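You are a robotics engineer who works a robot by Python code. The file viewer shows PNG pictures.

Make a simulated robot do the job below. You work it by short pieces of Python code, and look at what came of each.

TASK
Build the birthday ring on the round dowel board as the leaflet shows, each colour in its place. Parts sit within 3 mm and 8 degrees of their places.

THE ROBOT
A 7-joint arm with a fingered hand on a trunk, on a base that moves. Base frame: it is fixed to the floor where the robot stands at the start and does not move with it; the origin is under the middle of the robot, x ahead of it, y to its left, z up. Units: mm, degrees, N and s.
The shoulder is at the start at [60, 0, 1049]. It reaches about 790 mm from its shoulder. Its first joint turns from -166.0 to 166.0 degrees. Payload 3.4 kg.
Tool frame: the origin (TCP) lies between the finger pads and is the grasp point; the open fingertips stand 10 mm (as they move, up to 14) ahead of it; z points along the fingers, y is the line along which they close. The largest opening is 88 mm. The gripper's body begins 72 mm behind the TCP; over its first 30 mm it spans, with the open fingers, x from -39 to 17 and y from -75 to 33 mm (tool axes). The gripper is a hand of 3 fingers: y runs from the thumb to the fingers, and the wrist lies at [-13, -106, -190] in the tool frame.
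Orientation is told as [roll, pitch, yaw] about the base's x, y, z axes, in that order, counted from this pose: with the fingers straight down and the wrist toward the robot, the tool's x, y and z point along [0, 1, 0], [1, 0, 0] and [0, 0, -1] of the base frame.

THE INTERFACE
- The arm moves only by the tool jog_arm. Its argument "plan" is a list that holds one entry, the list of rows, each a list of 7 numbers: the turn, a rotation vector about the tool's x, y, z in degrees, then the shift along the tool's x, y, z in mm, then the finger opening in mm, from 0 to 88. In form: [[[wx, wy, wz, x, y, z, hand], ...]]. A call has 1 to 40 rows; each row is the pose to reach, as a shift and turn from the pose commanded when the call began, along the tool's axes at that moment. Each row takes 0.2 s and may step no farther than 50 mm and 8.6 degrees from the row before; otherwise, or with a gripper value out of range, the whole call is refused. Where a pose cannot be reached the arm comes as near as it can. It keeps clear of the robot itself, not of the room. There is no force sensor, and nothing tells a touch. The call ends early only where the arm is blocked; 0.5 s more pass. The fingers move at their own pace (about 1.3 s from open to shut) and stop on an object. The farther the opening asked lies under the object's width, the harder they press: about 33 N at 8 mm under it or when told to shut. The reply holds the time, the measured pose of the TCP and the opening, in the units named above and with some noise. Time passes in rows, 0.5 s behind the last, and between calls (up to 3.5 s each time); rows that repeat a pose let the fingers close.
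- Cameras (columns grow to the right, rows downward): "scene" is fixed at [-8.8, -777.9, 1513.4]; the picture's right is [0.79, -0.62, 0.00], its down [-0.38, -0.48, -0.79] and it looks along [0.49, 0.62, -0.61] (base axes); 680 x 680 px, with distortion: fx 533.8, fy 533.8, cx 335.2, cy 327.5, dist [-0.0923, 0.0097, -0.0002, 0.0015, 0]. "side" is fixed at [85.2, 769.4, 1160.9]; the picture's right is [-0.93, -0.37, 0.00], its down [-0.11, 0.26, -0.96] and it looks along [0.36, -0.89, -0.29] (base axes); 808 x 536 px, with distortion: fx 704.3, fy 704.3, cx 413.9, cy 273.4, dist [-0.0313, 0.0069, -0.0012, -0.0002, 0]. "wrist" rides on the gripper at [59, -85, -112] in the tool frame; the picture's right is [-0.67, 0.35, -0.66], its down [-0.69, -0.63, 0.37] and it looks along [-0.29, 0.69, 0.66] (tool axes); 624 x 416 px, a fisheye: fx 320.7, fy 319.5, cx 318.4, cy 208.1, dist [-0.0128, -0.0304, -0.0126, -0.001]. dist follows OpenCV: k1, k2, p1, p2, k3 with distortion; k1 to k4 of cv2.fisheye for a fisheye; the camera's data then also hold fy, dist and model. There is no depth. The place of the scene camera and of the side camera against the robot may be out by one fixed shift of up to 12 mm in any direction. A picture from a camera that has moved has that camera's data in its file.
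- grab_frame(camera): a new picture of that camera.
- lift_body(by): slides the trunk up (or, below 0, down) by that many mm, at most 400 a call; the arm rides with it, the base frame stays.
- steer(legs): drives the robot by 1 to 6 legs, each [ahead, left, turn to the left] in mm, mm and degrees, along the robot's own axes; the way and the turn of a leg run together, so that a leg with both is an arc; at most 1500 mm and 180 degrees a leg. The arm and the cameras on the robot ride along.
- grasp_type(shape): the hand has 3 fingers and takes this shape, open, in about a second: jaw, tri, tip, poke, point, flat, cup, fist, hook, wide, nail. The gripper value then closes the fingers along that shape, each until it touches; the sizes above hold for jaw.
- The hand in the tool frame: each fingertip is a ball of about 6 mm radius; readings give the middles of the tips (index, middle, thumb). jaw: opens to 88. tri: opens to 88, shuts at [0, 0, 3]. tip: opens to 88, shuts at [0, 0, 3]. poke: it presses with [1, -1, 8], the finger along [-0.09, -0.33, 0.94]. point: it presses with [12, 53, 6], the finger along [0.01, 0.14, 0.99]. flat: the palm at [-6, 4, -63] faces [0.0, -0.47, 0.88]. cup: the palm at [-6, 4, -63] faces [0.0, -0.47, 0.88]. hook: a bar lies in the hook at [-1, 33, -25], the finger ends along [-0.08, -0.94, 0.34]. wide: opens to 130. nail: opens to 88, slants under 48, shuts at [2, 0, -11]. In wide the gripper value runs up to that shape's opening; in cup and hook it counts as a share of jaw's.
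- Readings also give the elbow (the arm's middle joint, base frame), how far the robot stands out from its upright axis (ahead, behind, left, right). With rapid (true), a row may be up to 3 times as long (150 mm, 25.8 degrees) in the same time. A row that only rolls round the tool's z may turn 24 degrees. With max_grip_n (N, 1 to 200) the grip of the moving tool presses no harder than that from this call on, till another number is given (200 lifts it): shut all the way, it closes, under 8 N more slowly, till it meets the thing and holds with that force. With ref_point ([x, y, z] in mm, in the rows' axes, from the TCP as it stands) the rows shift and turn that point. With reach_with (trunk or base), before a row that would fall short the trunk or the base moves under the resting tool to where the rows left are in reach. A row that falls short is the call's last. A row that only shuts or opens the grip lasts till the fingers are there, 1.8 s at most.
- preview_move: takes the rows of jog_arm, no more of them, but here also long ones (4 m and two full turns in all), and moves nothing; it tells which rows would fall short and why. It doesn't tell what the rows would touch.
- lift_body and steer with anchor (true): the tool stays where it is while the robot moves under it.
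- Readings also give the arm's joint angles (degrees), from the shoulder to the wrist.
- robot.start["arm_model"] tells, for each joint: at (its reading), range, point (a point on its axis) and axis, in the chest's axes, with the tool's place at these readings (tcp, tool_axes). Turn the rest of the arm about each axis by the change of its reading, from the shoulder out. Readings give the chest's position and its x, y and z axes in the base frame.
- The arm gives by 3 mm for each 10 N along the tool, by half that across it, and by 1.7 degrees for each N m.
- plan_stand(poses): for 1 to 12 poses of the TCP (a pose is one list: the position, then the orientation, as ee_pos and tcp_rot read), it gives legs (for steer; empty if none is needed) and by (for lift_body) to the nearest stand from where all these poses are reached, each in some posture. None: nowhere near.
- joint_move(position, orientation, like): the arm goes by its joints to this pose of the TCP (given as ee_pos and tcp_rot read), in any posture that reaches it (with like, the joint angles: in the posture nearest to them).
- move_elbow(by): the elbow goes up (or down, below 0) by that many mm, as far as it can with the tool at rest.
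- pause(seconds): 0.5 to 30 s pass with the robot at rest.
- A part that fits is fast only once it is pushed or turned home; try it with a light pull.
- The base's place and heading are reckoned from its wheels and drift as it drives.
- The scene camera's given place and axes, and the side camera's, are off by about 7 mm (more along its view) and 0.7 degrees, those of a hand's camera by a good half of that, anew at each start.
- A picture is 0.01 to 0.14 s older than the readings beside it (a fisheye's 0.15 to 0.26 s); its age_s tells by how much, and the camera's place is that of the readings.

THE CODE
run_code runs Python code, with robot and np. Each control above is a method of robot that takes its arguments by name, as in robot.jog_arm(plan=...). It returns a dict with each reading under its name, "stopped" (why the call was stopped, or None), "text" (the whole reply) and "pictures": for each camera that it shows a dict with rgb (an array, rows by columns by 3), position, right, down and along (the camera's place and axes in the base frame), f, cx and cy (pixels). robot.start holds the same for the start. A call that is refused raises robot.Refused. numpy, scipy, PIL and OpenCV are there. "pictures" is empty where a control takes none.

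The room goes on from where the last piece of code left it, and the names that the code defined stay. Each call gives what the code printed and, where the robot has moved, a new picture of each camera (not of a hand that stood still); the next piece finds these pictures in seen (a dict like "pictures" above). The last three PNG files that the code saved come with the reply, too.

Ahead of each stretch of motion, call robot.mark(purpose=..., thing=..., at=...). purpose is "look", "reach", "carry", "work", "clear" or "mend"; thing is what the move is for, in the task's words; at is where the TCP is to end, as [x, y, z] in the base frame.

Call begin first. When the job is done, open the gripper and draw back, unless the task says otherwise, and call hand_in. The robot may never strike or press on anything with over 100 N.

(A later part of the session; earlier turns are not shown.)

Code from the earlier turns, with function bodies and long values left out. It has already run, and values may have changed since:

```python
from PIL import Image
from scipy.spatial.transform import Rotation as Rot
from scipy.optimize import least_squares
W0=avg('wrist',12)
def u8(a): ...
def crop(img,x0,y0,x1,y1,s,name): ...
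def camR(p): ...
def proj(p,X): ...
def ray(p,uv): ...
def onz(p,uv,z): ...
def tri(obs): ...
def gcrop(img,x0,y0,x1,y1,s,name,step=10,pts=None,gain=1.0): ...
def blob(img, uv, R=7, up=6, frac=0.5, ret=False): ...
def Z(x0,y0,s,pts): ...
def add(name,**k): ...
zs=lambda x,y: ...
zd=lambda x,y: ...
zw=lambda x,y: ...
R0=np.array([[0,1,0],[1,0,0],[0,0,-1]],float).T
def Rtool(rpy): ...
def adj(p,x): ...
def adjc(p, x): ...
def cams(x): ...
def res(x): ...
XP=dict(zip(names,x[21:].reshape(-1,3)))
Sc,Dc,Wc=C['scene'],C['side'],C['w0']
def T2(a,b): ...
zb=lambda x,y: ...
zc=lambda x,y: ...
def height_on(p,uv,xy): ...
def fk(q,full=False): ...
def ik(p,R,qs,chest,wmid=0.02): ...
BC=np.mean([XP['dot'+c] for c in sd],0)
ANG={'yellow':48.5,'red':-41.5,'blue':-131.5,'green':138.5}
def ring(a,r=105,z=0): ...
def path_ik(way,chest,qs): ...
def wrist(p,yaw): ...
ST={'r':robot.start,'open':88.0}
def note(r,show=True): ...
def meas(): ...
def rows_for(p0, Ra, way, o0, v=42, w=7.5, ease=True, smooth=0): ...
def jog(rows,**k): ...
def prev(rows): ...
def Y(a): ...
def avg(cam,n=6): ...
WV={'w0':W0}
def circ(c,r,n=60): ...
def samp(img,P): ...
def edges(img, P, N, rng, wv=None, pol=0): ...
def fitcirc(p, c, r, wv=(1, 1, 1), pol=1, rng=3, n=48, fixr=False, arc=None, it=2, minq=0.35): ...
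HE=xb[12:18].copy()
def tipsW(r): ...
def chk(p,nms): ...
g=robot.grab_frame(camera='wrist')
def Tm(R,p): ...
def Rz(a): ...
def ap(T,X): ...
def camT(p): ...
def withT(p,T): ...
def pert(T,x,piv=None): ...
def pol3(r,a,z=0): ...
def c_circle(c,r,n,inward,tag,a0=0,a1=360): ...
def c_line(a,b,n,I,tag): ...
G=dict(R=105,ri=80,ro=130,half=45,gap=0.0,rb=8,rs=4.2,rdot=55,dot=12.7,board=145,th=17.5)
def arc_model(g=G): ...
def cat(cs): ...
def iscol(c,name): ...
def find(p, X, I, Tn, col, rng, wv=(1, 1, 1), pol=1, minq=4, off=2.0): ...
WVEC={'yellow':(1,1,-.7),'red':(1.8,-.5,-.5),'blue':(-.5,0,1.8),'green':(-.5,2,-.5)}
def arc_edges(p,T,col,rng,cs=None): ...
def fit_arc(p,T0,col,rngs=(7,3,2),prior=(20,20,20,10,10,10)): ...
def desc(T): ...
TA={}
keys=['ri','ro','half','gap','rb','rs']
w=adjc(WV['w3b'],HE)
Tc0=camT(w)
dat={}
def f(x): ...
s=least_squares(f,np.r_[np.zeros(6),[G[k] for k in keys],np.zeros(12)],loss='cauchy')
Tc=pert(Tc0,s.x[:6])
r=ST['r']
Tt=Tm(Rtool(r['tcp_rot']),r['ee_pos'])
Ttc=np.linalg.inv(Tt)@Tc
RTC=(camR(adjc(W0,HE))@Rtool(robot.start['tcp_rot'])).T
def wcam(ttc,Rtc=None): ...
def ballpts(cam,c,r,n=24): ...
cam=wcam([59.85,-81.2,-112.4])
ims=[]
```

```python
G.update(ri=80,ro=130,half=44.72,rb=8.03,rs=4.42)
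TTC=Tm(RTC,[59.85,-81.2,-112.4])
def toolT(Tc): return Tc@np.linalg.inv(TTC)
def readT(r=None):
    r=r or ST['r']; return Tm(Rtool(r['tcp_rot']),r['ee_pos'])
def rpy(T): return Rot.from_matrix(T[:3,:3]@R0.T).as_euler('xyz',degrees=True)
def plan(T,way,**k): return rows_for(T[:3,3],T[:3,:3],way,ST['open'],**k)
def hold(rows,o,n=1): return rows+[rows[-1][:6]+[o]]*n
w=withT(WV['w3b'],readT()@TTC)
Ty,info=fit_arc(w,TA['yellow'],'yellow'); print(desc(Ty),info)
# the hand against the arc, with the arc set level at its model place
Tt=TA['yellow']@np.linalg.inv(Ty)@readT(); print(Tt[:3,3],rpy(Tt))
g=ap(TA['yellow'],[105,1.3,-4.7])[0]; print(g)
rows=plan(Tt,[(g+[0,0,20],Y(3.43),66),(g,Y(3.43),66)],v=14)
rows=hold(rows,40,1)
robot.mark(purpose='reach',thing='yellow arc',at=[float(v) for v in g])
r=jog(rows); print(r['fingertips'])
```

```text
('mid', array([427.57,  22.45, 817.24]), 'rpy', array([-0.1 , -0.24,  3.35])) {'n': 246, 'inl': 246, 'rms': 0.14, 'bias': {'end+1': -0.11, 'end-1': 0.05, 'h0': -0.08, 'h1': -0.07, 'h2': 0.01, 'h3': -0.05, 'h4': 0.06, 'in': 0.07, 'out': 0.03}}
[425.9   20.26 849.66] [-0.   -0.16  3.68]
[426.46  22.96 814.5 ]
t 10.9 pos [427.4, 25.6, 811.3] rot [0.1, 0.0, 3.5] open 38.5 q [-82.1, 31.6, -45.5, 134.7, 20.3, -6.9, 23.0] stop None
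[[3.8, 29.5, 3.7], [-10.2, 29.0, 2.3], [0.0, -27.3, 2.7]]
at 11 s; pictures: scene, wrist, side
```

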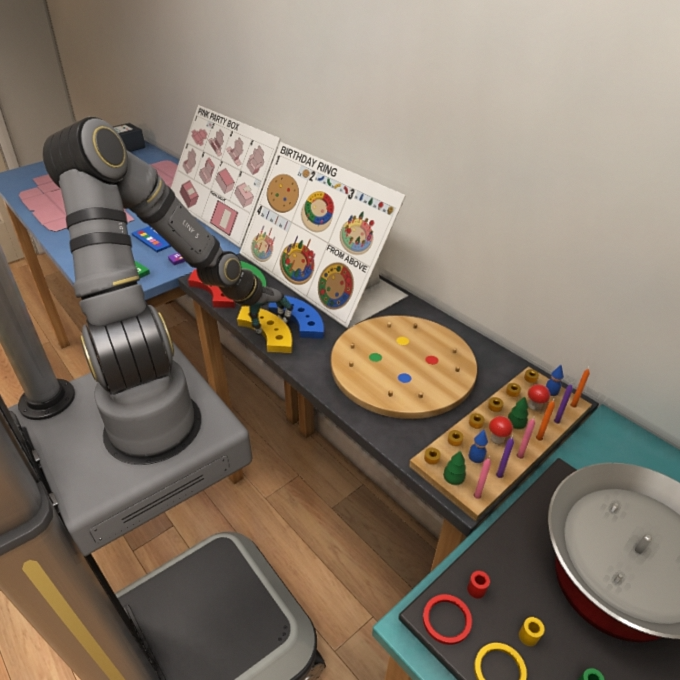

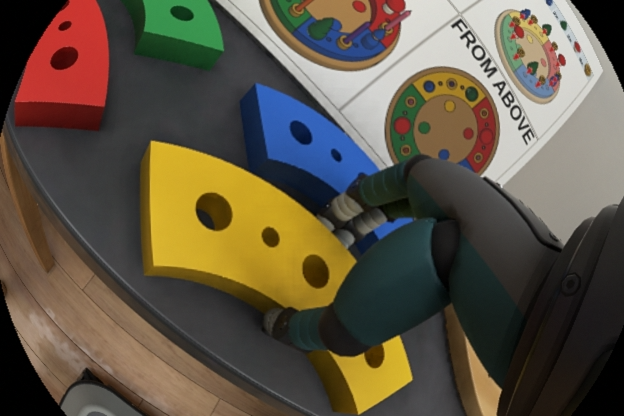

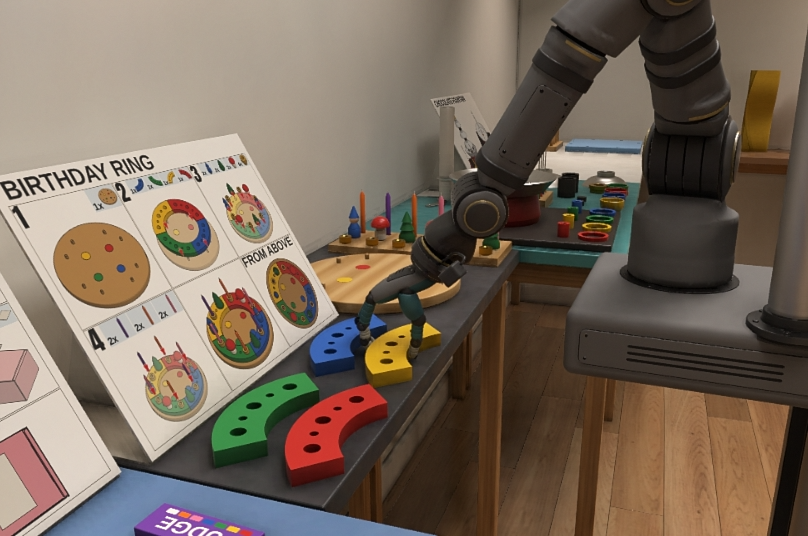

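```python
def wview(Tt=None,n=5):
    p=avg('wrist',n); return withT(p,(readT() if Tt is None else Tt)@TTC)
def model_pts(cam,T,cs=None): return proj(cam,ap(T,cat(cs or arc_model())[0]))
w=wview()
Ty,info=fit_arc(w,Tm(np.eye(3),[1,1,-2])@TA['yellow'],'yellow',rngs=(9,4,2)); print(desc(Ty),info)
Tin=np.linalg.inv(readT())@Ty; print(ap(Tin,[105,0,0]))
Tb,info=fit_arc(w,Tm(np.eye(3),[1,1,-2])@TA['blue'],'blue',rngs=(9,4,2)); print(desc(Tb),info)
gcrop(w['rgb'],120,120,440,416,4,'a.png',pts=model_pts(w,Ty),step=20)
def arc_target(c,dz=0): return Tm(Rz(ANG[c]),[BC[0],BC[1],BC[2]+G['th']+dz])
Tg=arc_target('yellow',16)@np.linalg.inv(Tin); print(Tg[:3,3],rpy(Tg))
T=readT(); p=T[:3,3]
way=[(p+[0,0,30],T[:3,:3],40,20),((445,-30,872),Y(8),40),((480,-150,875),Y(20),40),((575,-205,868),Y(40),40),(Tg[:3,3],Tg[:3,:3],40,30)]
rows=plan(T,way); print(len(rows),prev(rows))
```

```text
('mid', array([428.69,  24.26, 816.62]), 'rpy', array([-0.21, -0.12,  2.3 ])) {'n': 240, 'inl': 240, 'rms': 0.17, 'bias': {'end+1': -0.07, 'end-1': 0.05, 'h0': -0.1, 'h1': -0.13, 'h2': -0.05, 'h4': 0.07, 'in': 0.04, 'out': 0.04}}
[[-1.41  1.21 -5.33]]
('mid', array([506.91,  22.74, 816.51]), 'rpy', array([-0.02, -0.03,  3.41])) {'n': 155, 'inl': 140, 'rms': 0.15, 'bias': {'end+1': 0.01, 'h0': 0.01, 'h1': 0.1, 'h2': 0.13, 'h3': -0.03, 'in': 0.06, 'out': -0.04}}
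[ 639.01 -156.5   849.4 ] [ 0.31  0.11 49.7 ]
13 every row is in reach
fingertips at the last pose, as now bent (base frame): [[654.0, -131.0, 848.0], [665.0, -140.0, 848.0], [621.0, -177.0, 848.0]]
at 11 s; pictures: scene, wrist, side, a.png
```

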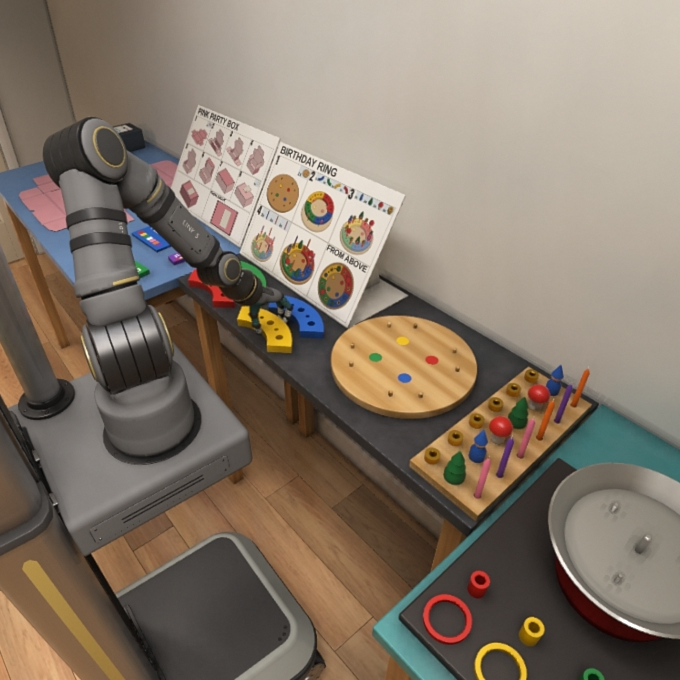

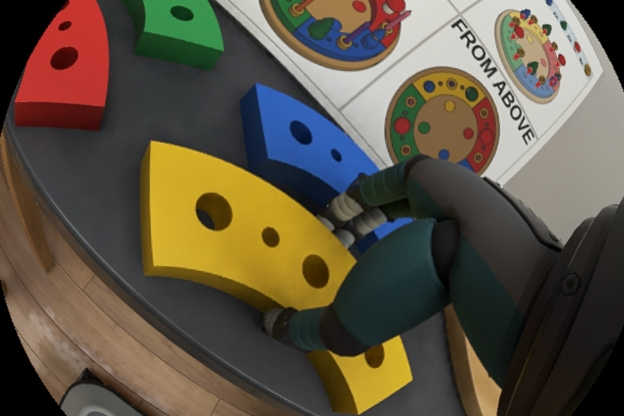

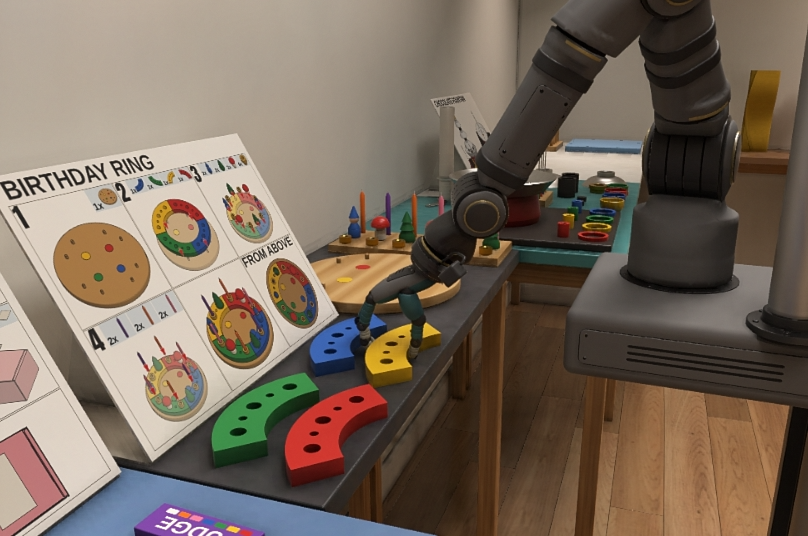

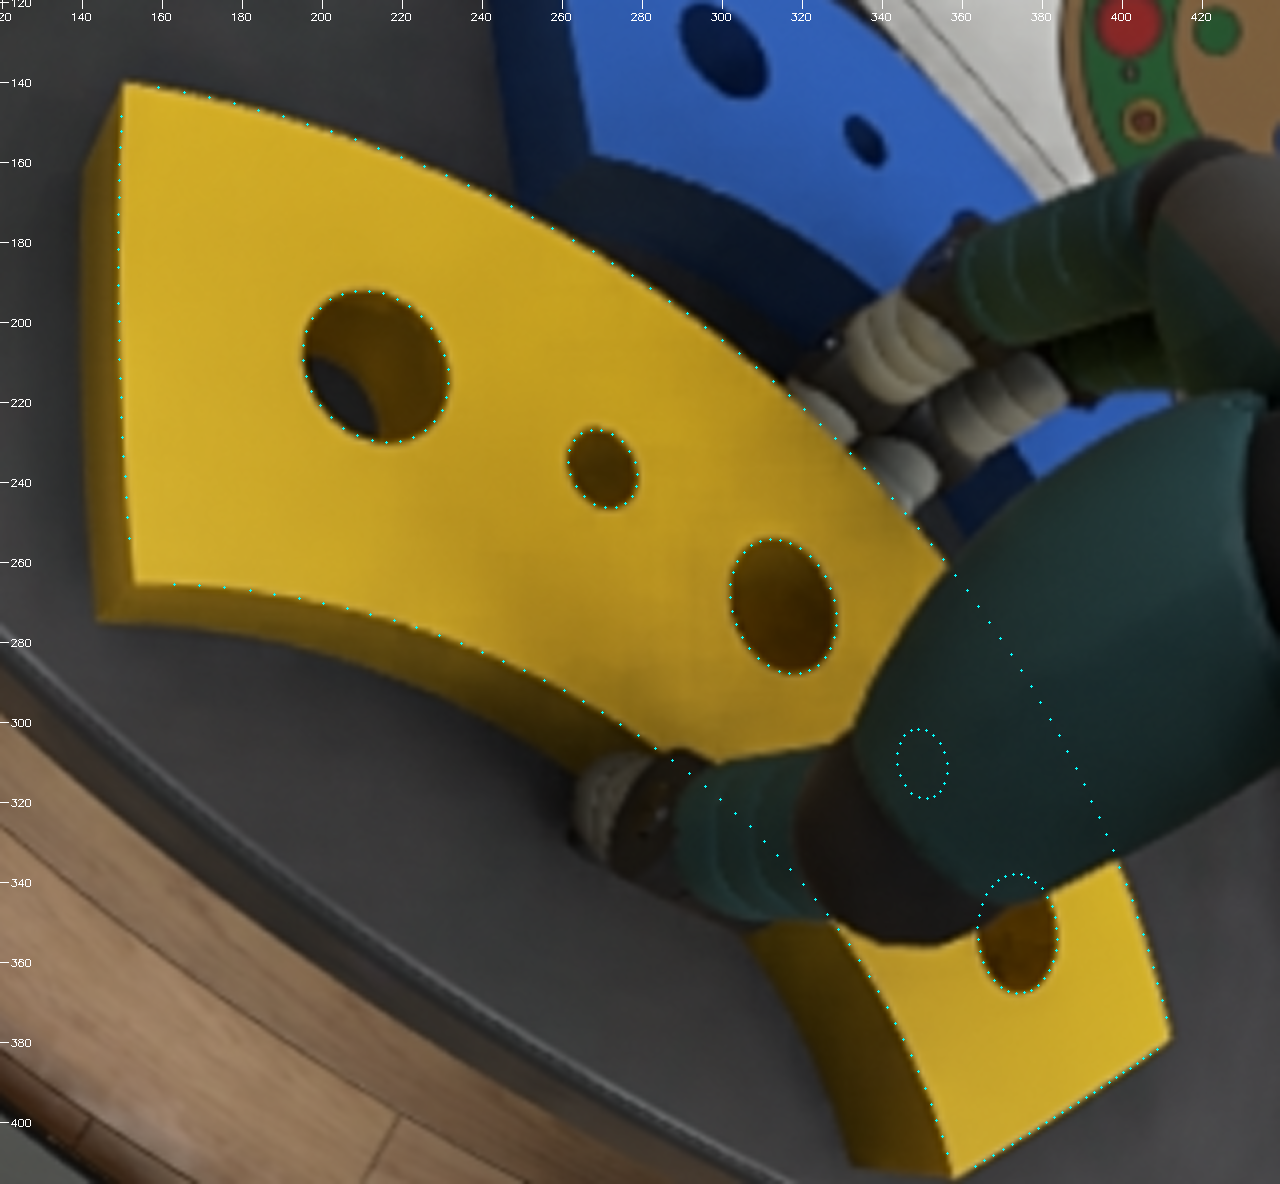

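```python
TB=Tm(Rz(48.5),BC)   # board frame: +x through the yellow dot, origin on the top face
DOT={'yellow':0,'red':-90,'blue':180,'green':90}
def board_model(g=G):
    return [c_circle(pol3(g['rdot'],np.array([DOT[c]*1.]))[0],g['dot'],40,True,c) for c in DOT]+[c_circle([0,0,0],g['board'],240,True,'rim')]
DW={'yellow':(.5,.7,-1.5),'red':(1,-1,-.3),'blue':(-1,-.3,1.2),'green':(-1.3,.6,0)}
def board_edges(p,rng,g=G,TB_=None,skip=()):
    TB_=TB if TB_ is None else TB_; out=[]
    for k,(X,I,Tn,tag) in enumerate(board_model(g)):
        if tag in skip: ok=np.zeros(len(X),bool); E=N=np.zeros((len(X),2))
        else:
            E,N,ok=find(p,ap(TB_,X),I@TB_[:3,:3].T,Tn@TB_[:3,:3].T,'wood' if tag=='rim' else tag,rng,(1,.7,0) if tag=='rim' else DW[tag],minq=5)
            if tag!='rim': ok&=iscol(samp(p['rgb'],(E-2.5*N)[:,None,:])[:,0],'wood')
        out.append((E,N,ok))
    return [np.concatenate([o[i] for o in out]) for i in range(3)]
w2=adjc(WV['w2'],HE)
o=fitcirc(w2,BC,145,wv=(1,.7,0),pol=-1,rng=8,n=200,it=3); print(o)
G['board']=o[1]
Tc0=camT(w2); x=np.r_[np.zeros(6),G['dot'],G['board']]
for rng in(4,2):
    G.update(dot=x[6],board=x[7]); E,N,ok=board_edges(withT(w2,pert(Tc0,x[:6])),rng)
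    def f(x):
        g=dict(G); g.update(dot=x[6],board=x[7]); X=cat(board_model(g))[0]
        return ((proj(withT(w2,pert(Tc0,x[:6])),ap(TB,X[ok]))-E[ok])*N[ok]).sum(1)/.25
    s=least_squares(f,x,loss='cauchy'); x=s.x; print(x,ok.sum(),np.std(s.fun)*.25)
w2f=withT(w2,pert(Tc0,x[:6])); G.update(dot=x[6],board=x[7])
def dowel_pts(cam,angs,h=8.,r=4.,rt=3.3):
    return np.vstack([proj(cam,ap(TB,circ(pol3(105,np.array([a*1.]),z)[0],rr,16))) for a in angs for z,rr in[(0,r),(h,rt)]])
angs=[a+s for a in DOT.values() for s in(-15,15)]
tiles=[]
for a in angs:
    c=proj(w2f,ap(TB,pol3(105,np.array([a*1.]),4)))[0].astype(int)
    tiles.append(gcrop(w2f['rgb'],c[0]-12,c[1]-12,c[0]+13,c[1]+13,14,None,step=0,pts=dowel_pts(w2f,[a]),gain=1.2))
Image.fromarray(np.vstack([np.hstack(tiles[:4]),np.hstack(tiles[4:])])).save('a.png')
```

```text
(array([ 571.27, -233.9 ,  821.22]), np.float64(140.52033553891786), 0.156606169507332, 0.76)
[ -2.46  -1.14   0.07   0.04  -0.31  -0.02  12.76 141.35] 355 0.36881115233631095
[ -2.46  -1.23   0.1    0.06  -0.31  -0.02  12.8  141.36] 354 0.265401589888078
at 11 s; pictures: a.png
```

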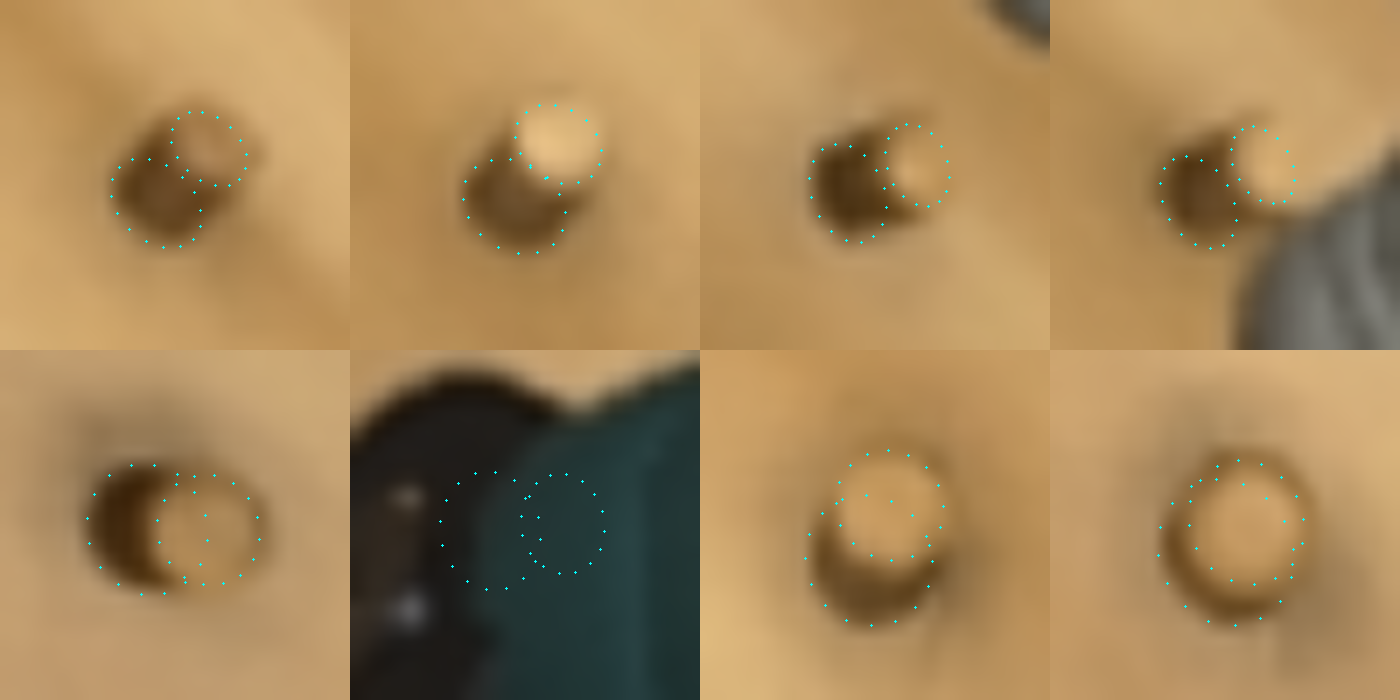

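```python
def settle():
    return note(robot.pause(seconds=0.5),False)
def fit_board(p,rngs=(8,4,2),prior=(5,5,5,.3,.3,.6),skip=(),extra=None):
    Tc0=camT(p); piv=toolT(Tc0)[:3,3]; x=np.zeros(6); X,_,_,tag=cat(board_model())
    for rng in rngs:
        cam=withT(p,pert(Tc0,x,piv)); E,N,ok=board_edges(cam,rng,skip=skip)
        Xw,Ew,Nw,tg=[ap(TB,X[ok])],[E[ok]],[N[ok]],[tag[ok]]
        for c,T in (extra or {}).items():
            Xa,Ea,Na,ta=arc_edges(cam,T,c,rng); Xw.append(ap(T,Xa) if len(Xa) else np.zeros((0,3))); Ew.append(Ea); Nw.append(Na); tg.append(np.array(['A'+c]*len(ta),str))
        Xw,Ew,Nw,tg=map(np.concatenate,(Xw,Ew,Nw,tg))
        f=lambda x:np.r_[((proj(withT(p,pert(Tc0,x,piv)),Xw)-Ew)*Nw).sum(1)/.4,x/np.array(prior)]
        s=least_squares(f,x,loss='cauchy',f_scale=max(1,rng-2)); x=s.x
    e=s.fun[:-6]*.4; sd_=np.sqrt(np.diag(np.linalg.inv(s.jac.T@s.jac)))
    return withT(p,pert(Tc0,x,piv)),dict(x=x,sd=sd_,fit={t:(int((tg==t).sum()),round(float(np.median(e[tg==t])),2),round(float(np.median(abs(e[tg==t]))),2)) for t in np.unique(tg).tolist()})
robot.mark(purpose='carry',thing='yellow arc',at=[640,-156,834])
r=jog(rows); settle(); print(ST['r']['ee_pos'],r['fingertips'])
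w=wview(); wb,info=fit_board(w); print(info)
Tt=toolT(camT(wb)); Ty,info=fit_arc(wb,Tt@Tin,'yellow'); print(desc(Ty),info, desc(arc_target('yellow')))
gcrop(w['rgb'],0,0,480,416,3,'a.png',pts=np.vstack([model_pts(wb,Ty),model_pts(wb,TB,board_model()),dowel_pts(wb,angs)]),step=20)
```

```text
t 14.7 pos [637.6, -155.1, 850.5] rot [0.2, 0.2, 49.6] open 42.9 q [11.0, 47.7, 2.5, 79.2, -133.7, -42.4, 89.1] stop None
[637.5, -155.1, 850.6] [[5.0, 28.3, 2.3], [-9.1, 29.5, 3.5], [-0.3, -27.5, 1.6]]
{'x': array([-2.22, -1.2 ,  1.66,  0.85, -0.1 , -0.04]), 'sd': array([0.18, 0.19, 0.25, 0.21, 0.2 , 0.09]), 'fit': {'green': (37, 0.24, 0.24), 'rim': (25, -0.07, 0.17), 'yellow': (40, 0.3, 0.3)}}
('mid', array([ 636.52, -156.75,  857.14]), 'rpy', array([ 1.94, -0.72, 48.6 ])) {'n': 239, 'inl': 235, 'rms': 0.17, 'bias': {'end+1': -0.06, 'end-1': 0.07, 'h0': -0.18, 'h1': -0.09, 'h2': -0.03, 'h4': 0.02, 'in': 0.02, 'out': -0.03}} ('mid', array([ 640.9 , -156.49,  838.72]), 'rpy', array([ 0. ,  0. , 48.5]))
at 15 s; pictures: scene, wrist, side, a.png
```

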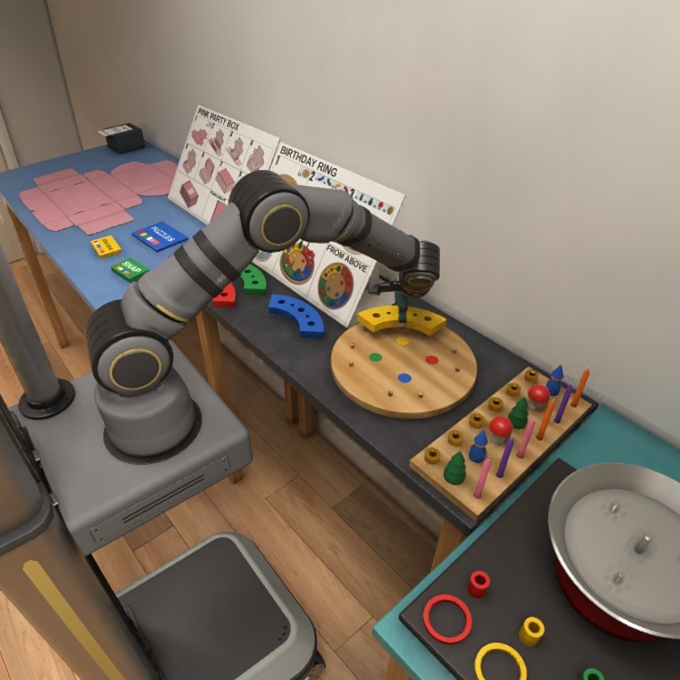

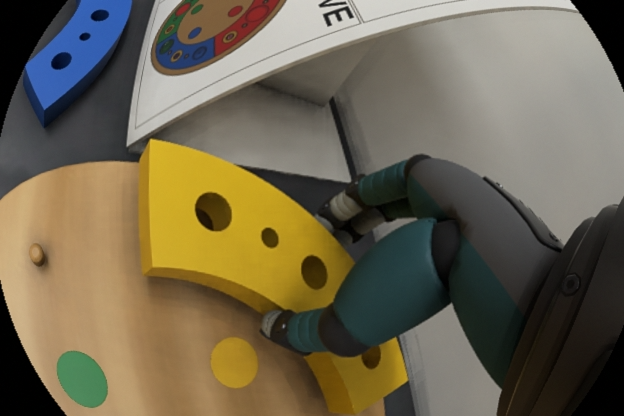

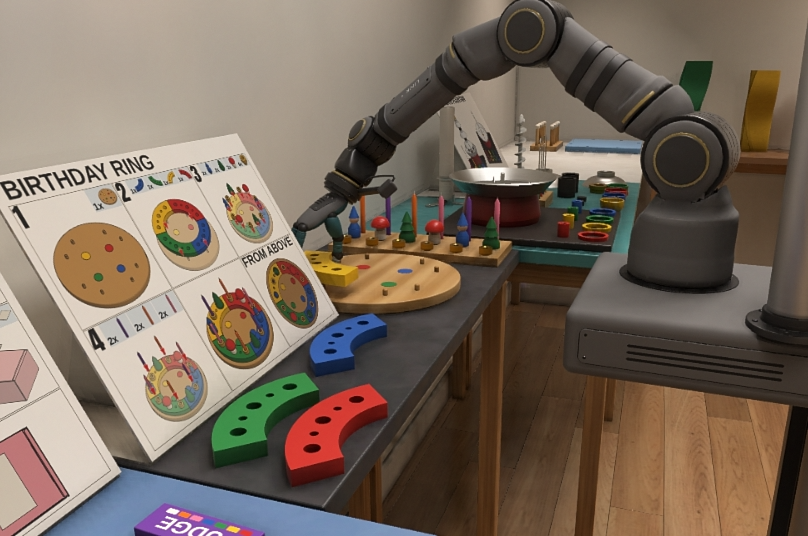

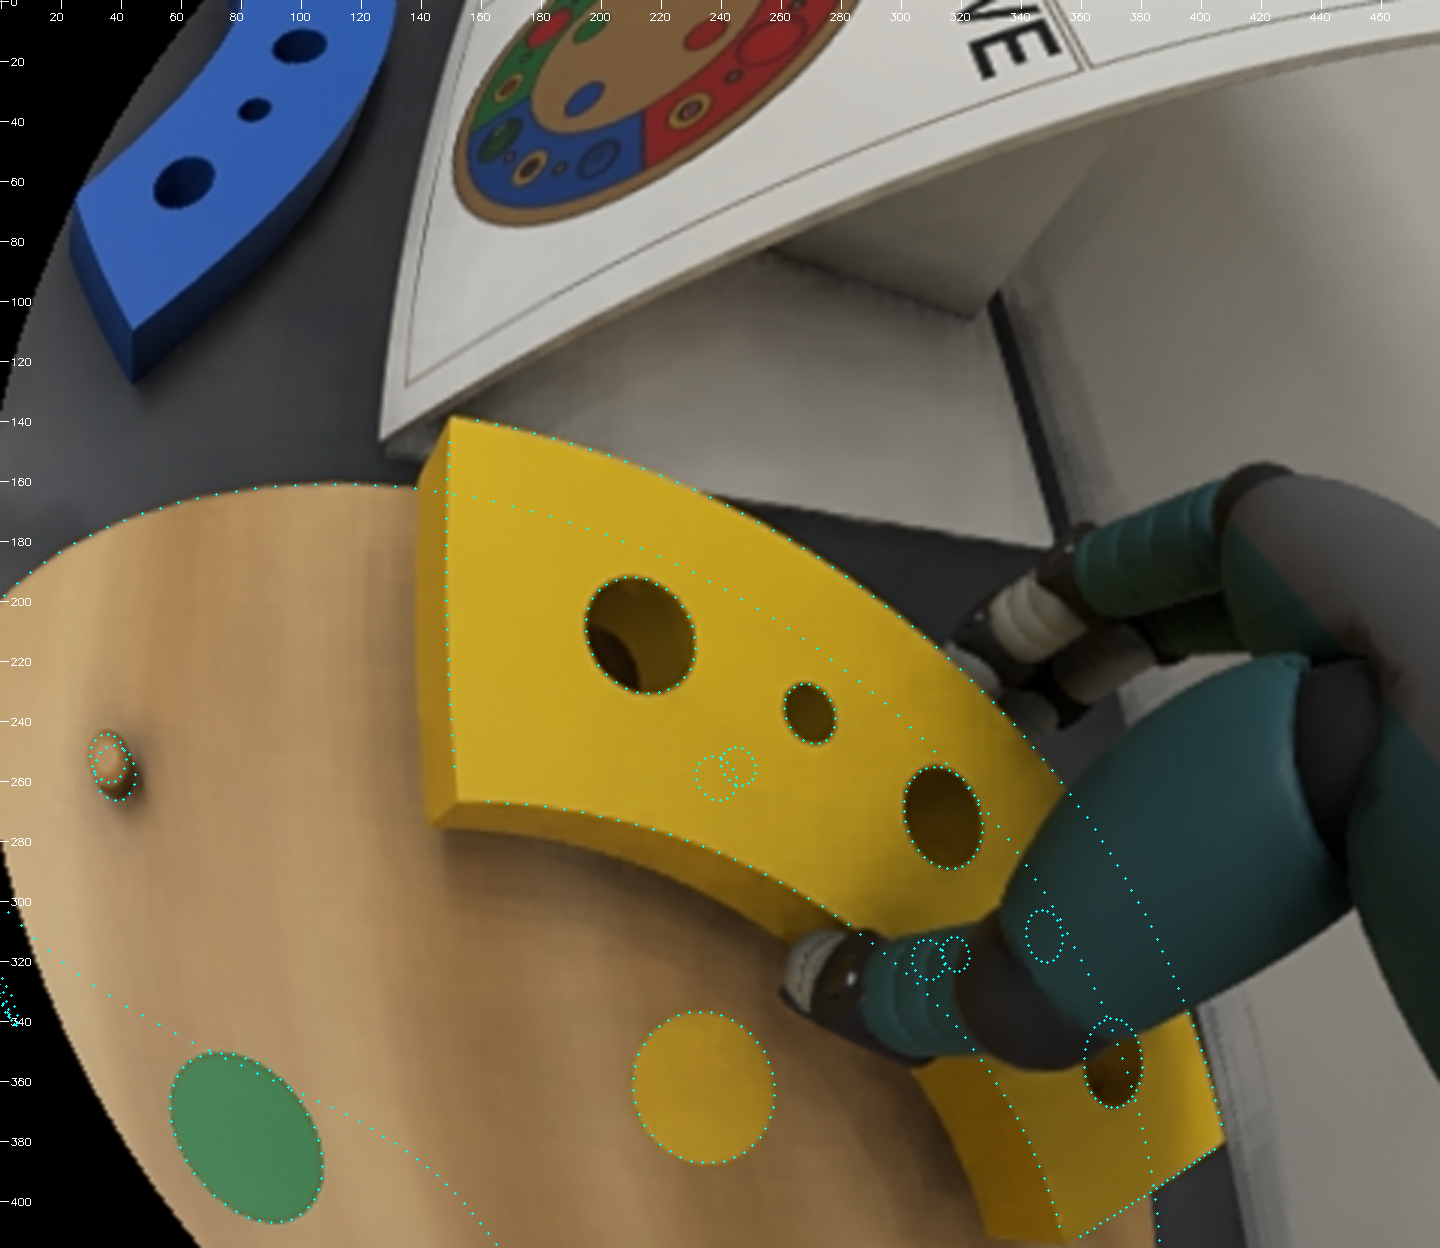

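```python
WV['w4']=w
views=[(w2f,None),(wb,w)]
dat=[]
for cam,_ in views:
    E,N,ok=board_edges(cam,2); Tb_,inf=fit_arc(cam,TA['blue'],'blue',rngs=(5,3,2)); print(desc(Tb_),inf['n']); dat.append((E,N,ok,arc_edges(cam,Tb_,'blue',2)))
def f(x,pr=True):
    g=dict(G); g.update(rdot=x[12],dot=x[13],board=x[14]); X,_,_,tag=cat(board_model(g)); X=X.copy(); X[tag!='rim',2]+=x[15]; r=[]
    Tb_=pert(TA['blue'],np.r_[x[17:20],0,0,x[20]],ap(TA['blue'],[105,0,0])[0])
    for i,(cam,raw) in enumerate(views):
        c=withT(cam,pert(camT(cam),x[6*i:6*i+6])); E,N,ok,(Xa,Ea,Na,_)=dat[i]
        r.append((((proj(c,ap(TB,X[ok]))-E[ok])*N[ok]).sum(1)+x[16]*(tag[ok]!='rim'))/.3)
        r.append(((proj(c,ap(Tb_,Xa))-Ea)*Na).sum(1)/.3)
    r.append([(x[12]-54.9)/.2,(x[15]-.2)/.3,x[16]/.2]); r.append(x[17:21]/np.array([.5,.5,.5,.2]))
    return np.concatenate(r)
s=least_squares(f,np.r_[np.zeros(12),55,12.9,141.3,0,0,0,0,0,0],loss='cauchy'); x=s.x
print(x[12:],np.sqrt(np.diag(np.linalg.inv(s.jac.T@s.jac)))[12:])
for i,k in enumerate(['w2','w4']):
    Tt_=toolT(pert(camT(views[i][0]),x[6*i:6*i+6])); r_=WV[k]['r']; print(k,Tt_[:3,3]-r_['ee_pos'],rpy(Tt_)-r_['tcp_rot'])
wb2=withT(wb,pert(camT(wb),x[6:12]))
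Ty,info=fit_arc(wb2,Ty,'yellow'); print(desc(Ty))
print('in hand',ap(np.linalg.inv(toolT(camT(wb2)))@Ty,[105,0,0]))
c=proj(wb2,ap(TB,pol3(105,np.array([75.]),4)))[0].astype(int)
gcrop(w['rgb'],c[0]-20,c[1]-20,c[0]+20,c[1]+20,16,'a.png',pts=dowel_pts(wb2,[75]))
D4=avg('side'); S4=avg('scene')
gcrop(D4['rgb'],290,230,390,310,10,'b.png',pts=model_pts(Dc,Ty))
gcrop(S4['rgb'],350,295,455,350,10,'c.png',pts=model_pts(Sc,Ty))
```

```text
('mid', array([505.75,  20.85, 819.28]), 'rpy', array([ 0.07, -0.38,  3.5 ])) 144
('mid', array([505.88,  21.31, 821.16]), 'rpy', array([ 0.57, -0.44,  3.45])) 145
[ 54.97  13.11 141.87   1.4    0.28  -0.23   1.22   1.61   0.02] [0.1  0.05 0.22 0.13 0.07 0.17 0.24 0.27 0.07]
w2 [-1.72 -1.31  3.26] [ 0.09  0.16 -0.  ]
w4 [-2.05 -0.81  2.61] [ 0.25 -0.07 -0.05]
('mid', array([ 636.71, -156.3 ,  858.09]), 'rpy', array([ 1.71, -0.08, 48.6 ]))
in hand [[-1.18  0.52 -4.89]]
at 15 s; pictures: a.png, b.png, c.png
```

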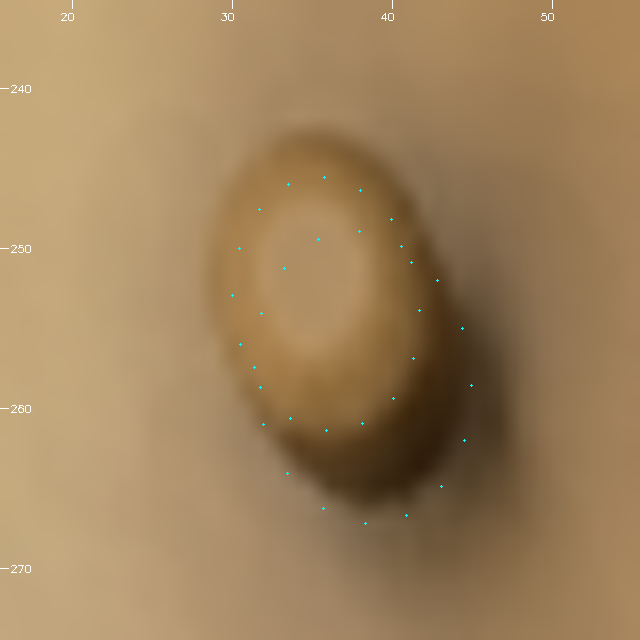

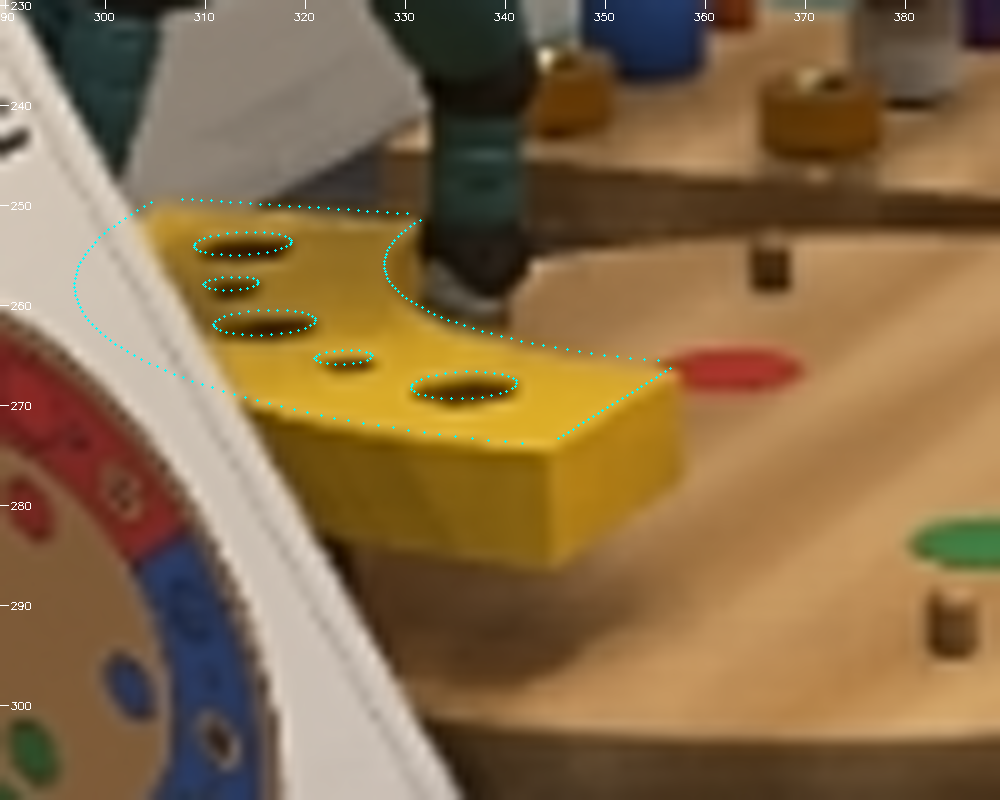

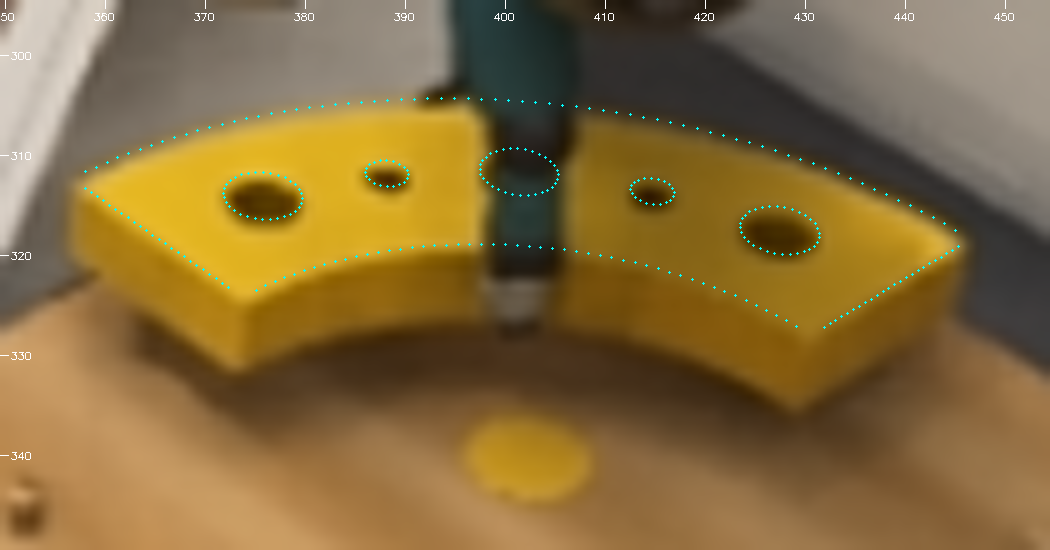

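```python
G.update(rdot=55,dot=13.0,board=141.9,th=18.0); DH=1.4
BC[2]=819.8; TB=Tm(Rz(48.5),BC)
def board_model(g=G):
    return [c_circle(pol3(g['rdot'],np.array([DOT[c]*1.]),DH)[0],g['dot'],40,True,c) for c in DOT]+[c_circle([0,0,0],g['board'],240,True,'rim')]
TA['blue']=Tm(np.eye(3),[-.2,1.0,.2])@TA['blue']
PLACED={}
def look_arc(c,name='a.png',extra=None,rngs=(8,4,2),pic=True):
    global Tin
    w=wview(Tm(np.eye(3),OFF)@readT()); wb,info=fit_board(w,extra=extra or PLACED,rngs=rngs); Tt=toolT(camT(wb))
    Ty,i2=fit_arc(wb,Tt@Tin,c); Tin=np.linalg.inv(Tt)@Ty
    D=np.linalg.inv(arc_target(c))@Ty
    hs=pol3(105,np.array([15.,-15]),-G['th']); e=ap(D,hs)-hs
    print('board',info['x'],info['fit'],'arc',i2['n'],i2['inl'],i2['rms'])
    print('tool',Tt[:3,3],'read',ST['r']['ee_pos'],'hole errors (radial,tang,z)',e[0],e[1],'tilt',Rot.from_matrix(D[:3,:3]).as_rotvec(degrees=True),'in hand',ap(Tin,[105,0,0])[0])
    if pic: gcrop(w['rgb'],0,60,480,416,2,name,pts=np.vstack([model_pts(wb,Ty),model_pts(wb,TB,board_model())]),step=0)
    return Tt,Ty
OFF=np.array([-2,-1,1.2])
Tt,Ty=look_arc('yellow',extra={'blue':TA['blue']},pic=False)
def tgt(c,dz): return arc_target(c,dz)@np.linalg.inv(Tin)
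A,B=tgt('yellow',12),tgt('yellow',5)
rows=plan(Tt,[(A[:3,3],A[:3,:3],40),(B[:3,3],B[:3,:3],40)],v=4,w=1.5); print(len(rows))
jog(rows); settle()
Tt,Ty=look_arc('yellow',extra={'blue':TA['blue']})
```

```text
board [-0.14  0.24  0.15  0.15  0.05 -0.05] {'Ablue': (146, 0.03, 0.11), 'green': (35, -0.07, 0.11), 'rim': (26, -0.1, 0.17), 'yellow': (40, -0.01, 0.08)} arc 239 235 0.17
tool [ 635.36 -155.86  851.95] read [637.5, -155.1, 850.6] hole errors (radial,tang,z) [-2.68  3.86 19.81] [-2.58  3.88 18.29] tilt [ 1.6  -0.08  0.1 ] in hand [-1.18  0.51 -4.9 ]
6
t 16.7 pos [641.7, -154.9, 837.1] rot [-1.3, 0.0, 49.6] open 42.9 q [10.9, 49.4, 2.9, 78.8, -132.8, -40.0, 87.1] stop None
board [-0.29  0.86  2.03  0.03  0.14 -0.02] {'Ablue': (77, 0.01, 0.09), 'green': (25, 0.01, 0.1), 'rim': (24, -0.04, 0.13), 'yellow': (40, -0.03, 0.08)} arc 240 235 0.18
tool [ 640.21 -156.14  839.63] read [642.5, -156.0, 836.4] hole errors (radial,tang,z) [ 0.13 -0.79  5.52] [ 0.35 -0.69  8.82] tilt [-3.49 -0.04  0.23] in hand [-0.5   0.4  -5.29]
at 17 s; pictures: scene, wrist, side, a.png
```

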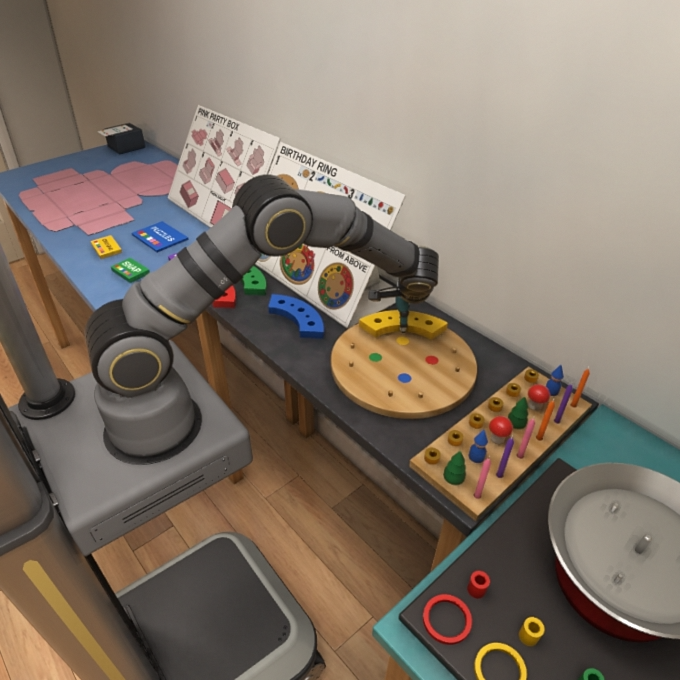

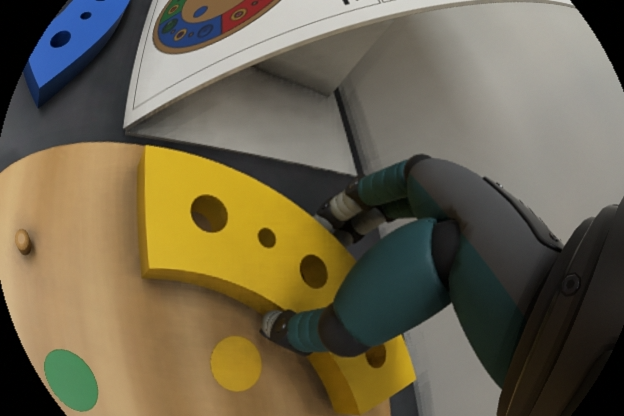

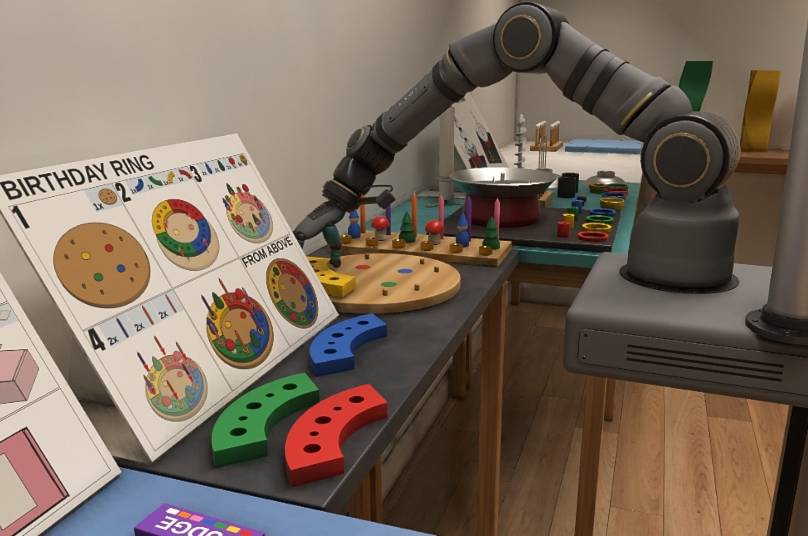

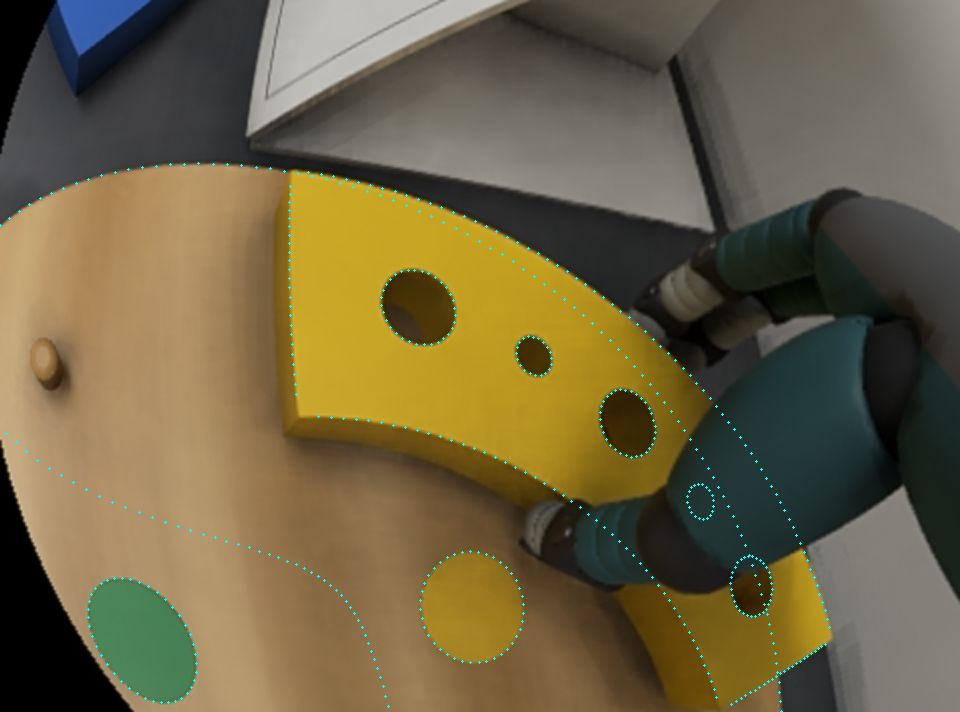

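```python
def rel(Tt,ds,o=None,**k):
    # shifts in the world, from the present commanded pose; one row each
    o=ST['open'] if o is None else o
    return jog([[0,0,0,*[round(float(v),3) for v in Tt[:3,:3].T@np.array(d,float)],o] for d in ds],**k)
Ra=Rz(ANG['yellow']); d=Ra@np.array([-.3,1.0,0])
rel(Tt,[d*.7+[0,0,.7],d,d+[0,0,-1.5],d+[0,0,-3]]); settle()
Tt,Ty=look_arc('yellow',extra={'blue':TA['blue']})
```

```text
t 18.7 pos [642.5, -155.6, 833.8] rot [-1.4, 0.1, 49.6] open 43.2 q [11.1, 49.8, 3.0, 78.9, -132.5, -39.6, 86.4] stop None
board [-0.44 -0.27  0.18  0.12  0.13 -0.05] {'Ablue': (72, 0.0, 0.08), 'green': (24, -0.06, 0.1), 'rim': (24, 0.01, 0.08), 'yellow': (38, -0.02, 0.06)} arc 241 239 0.17
tool [ 639.96 -156.87  835.18] read [642.4, -155.6, 833.8] hole errors (radial,tang,z) [-0.38 -0.52  2.33] [-0.46 -0.52  2.41] tilt [-0.09 -0.29 -0.08] in hand [-1.07  0.37 -4.99]
at 19 s; pictures: scene, wrist, side, a.png
```

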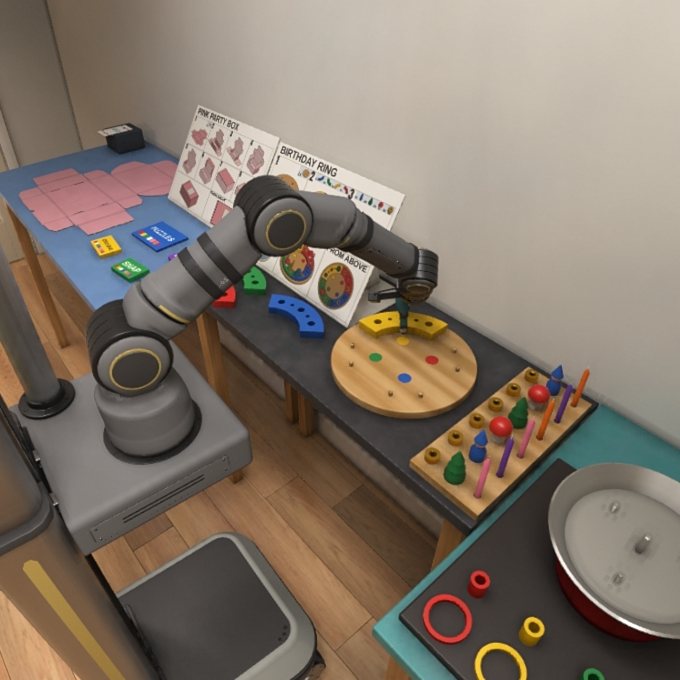

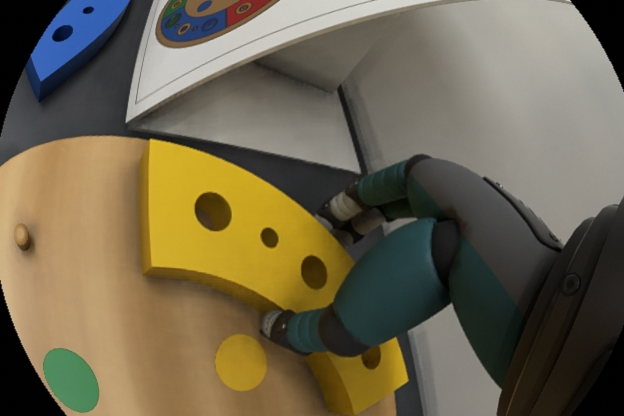

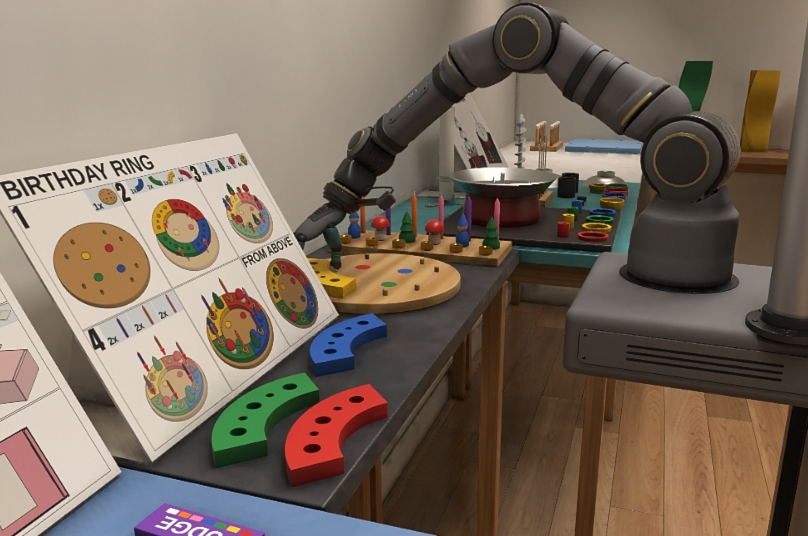

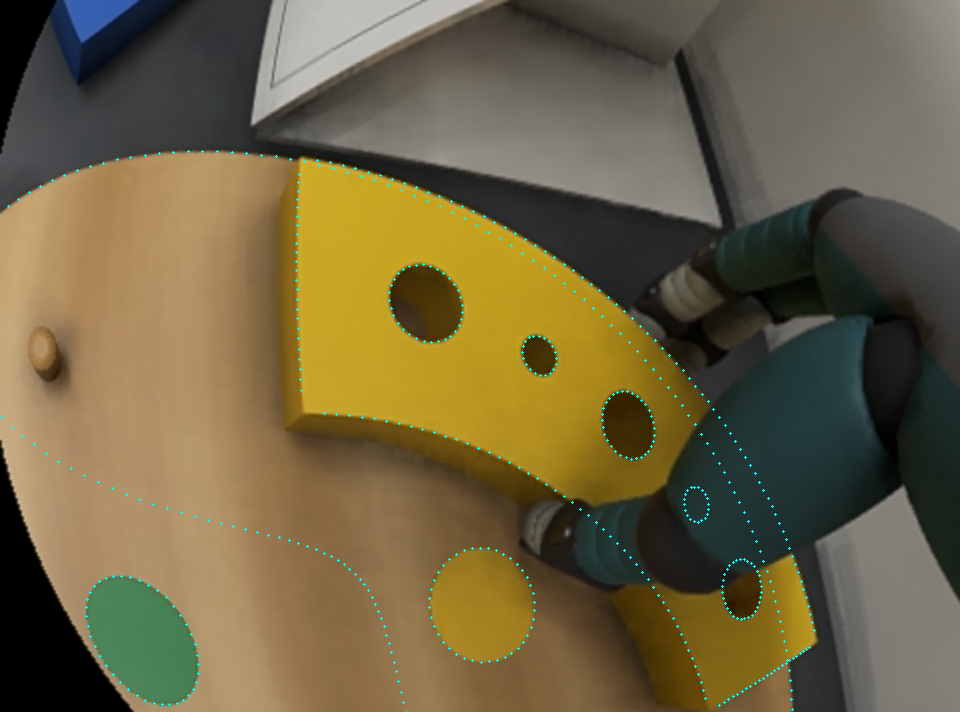

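```python
robot.mark(purpose='work',thing='yellow arc',at=[640,-156,831])
rel(Tt,[[0,0,-z] for z in(2,4,6,8,9.5)]); settle()
Tt,Ty=look_arc('yellow',extra={'blue':TA['blue']}); print(ST['r']['fingertips'])
```

```text
t 20.5 pos [642.9, -156.2, 830.6] rot [-1.7, -0.1, 49.5] open 42.7 q [12.2, 50.5, 4.7, 78.5, -133.8, -38.7, 86.8] stop None
board [-0.75  0.6   0.05  0.16  0.22  0.01] {'Ablue': (62, 0.01, 0.07), 'green': (22, -0.02, 0.11), 'rim': (24, 0.02, 0.16), 'yellow': (36, -0.01, 0.1)} arc 240 239 0.17
tool [ 640.15 -156.8   831.65] read [642.9, -156.4, 830.4] hole errors (radial,tang,z) [-0.39 -0.54  1.06] [-0.48 -0.54  0.98] tilt [ 0.09  0.02 -0.09] in hand [-1.12  0.29 -7.14]
[[5.4, 28.0, 3.3], [-8.6, 28.5, 2.7], [-0.1, -27.7, 1.9]]
at 21 s; pictures: scene, wrist, side, a.png
```

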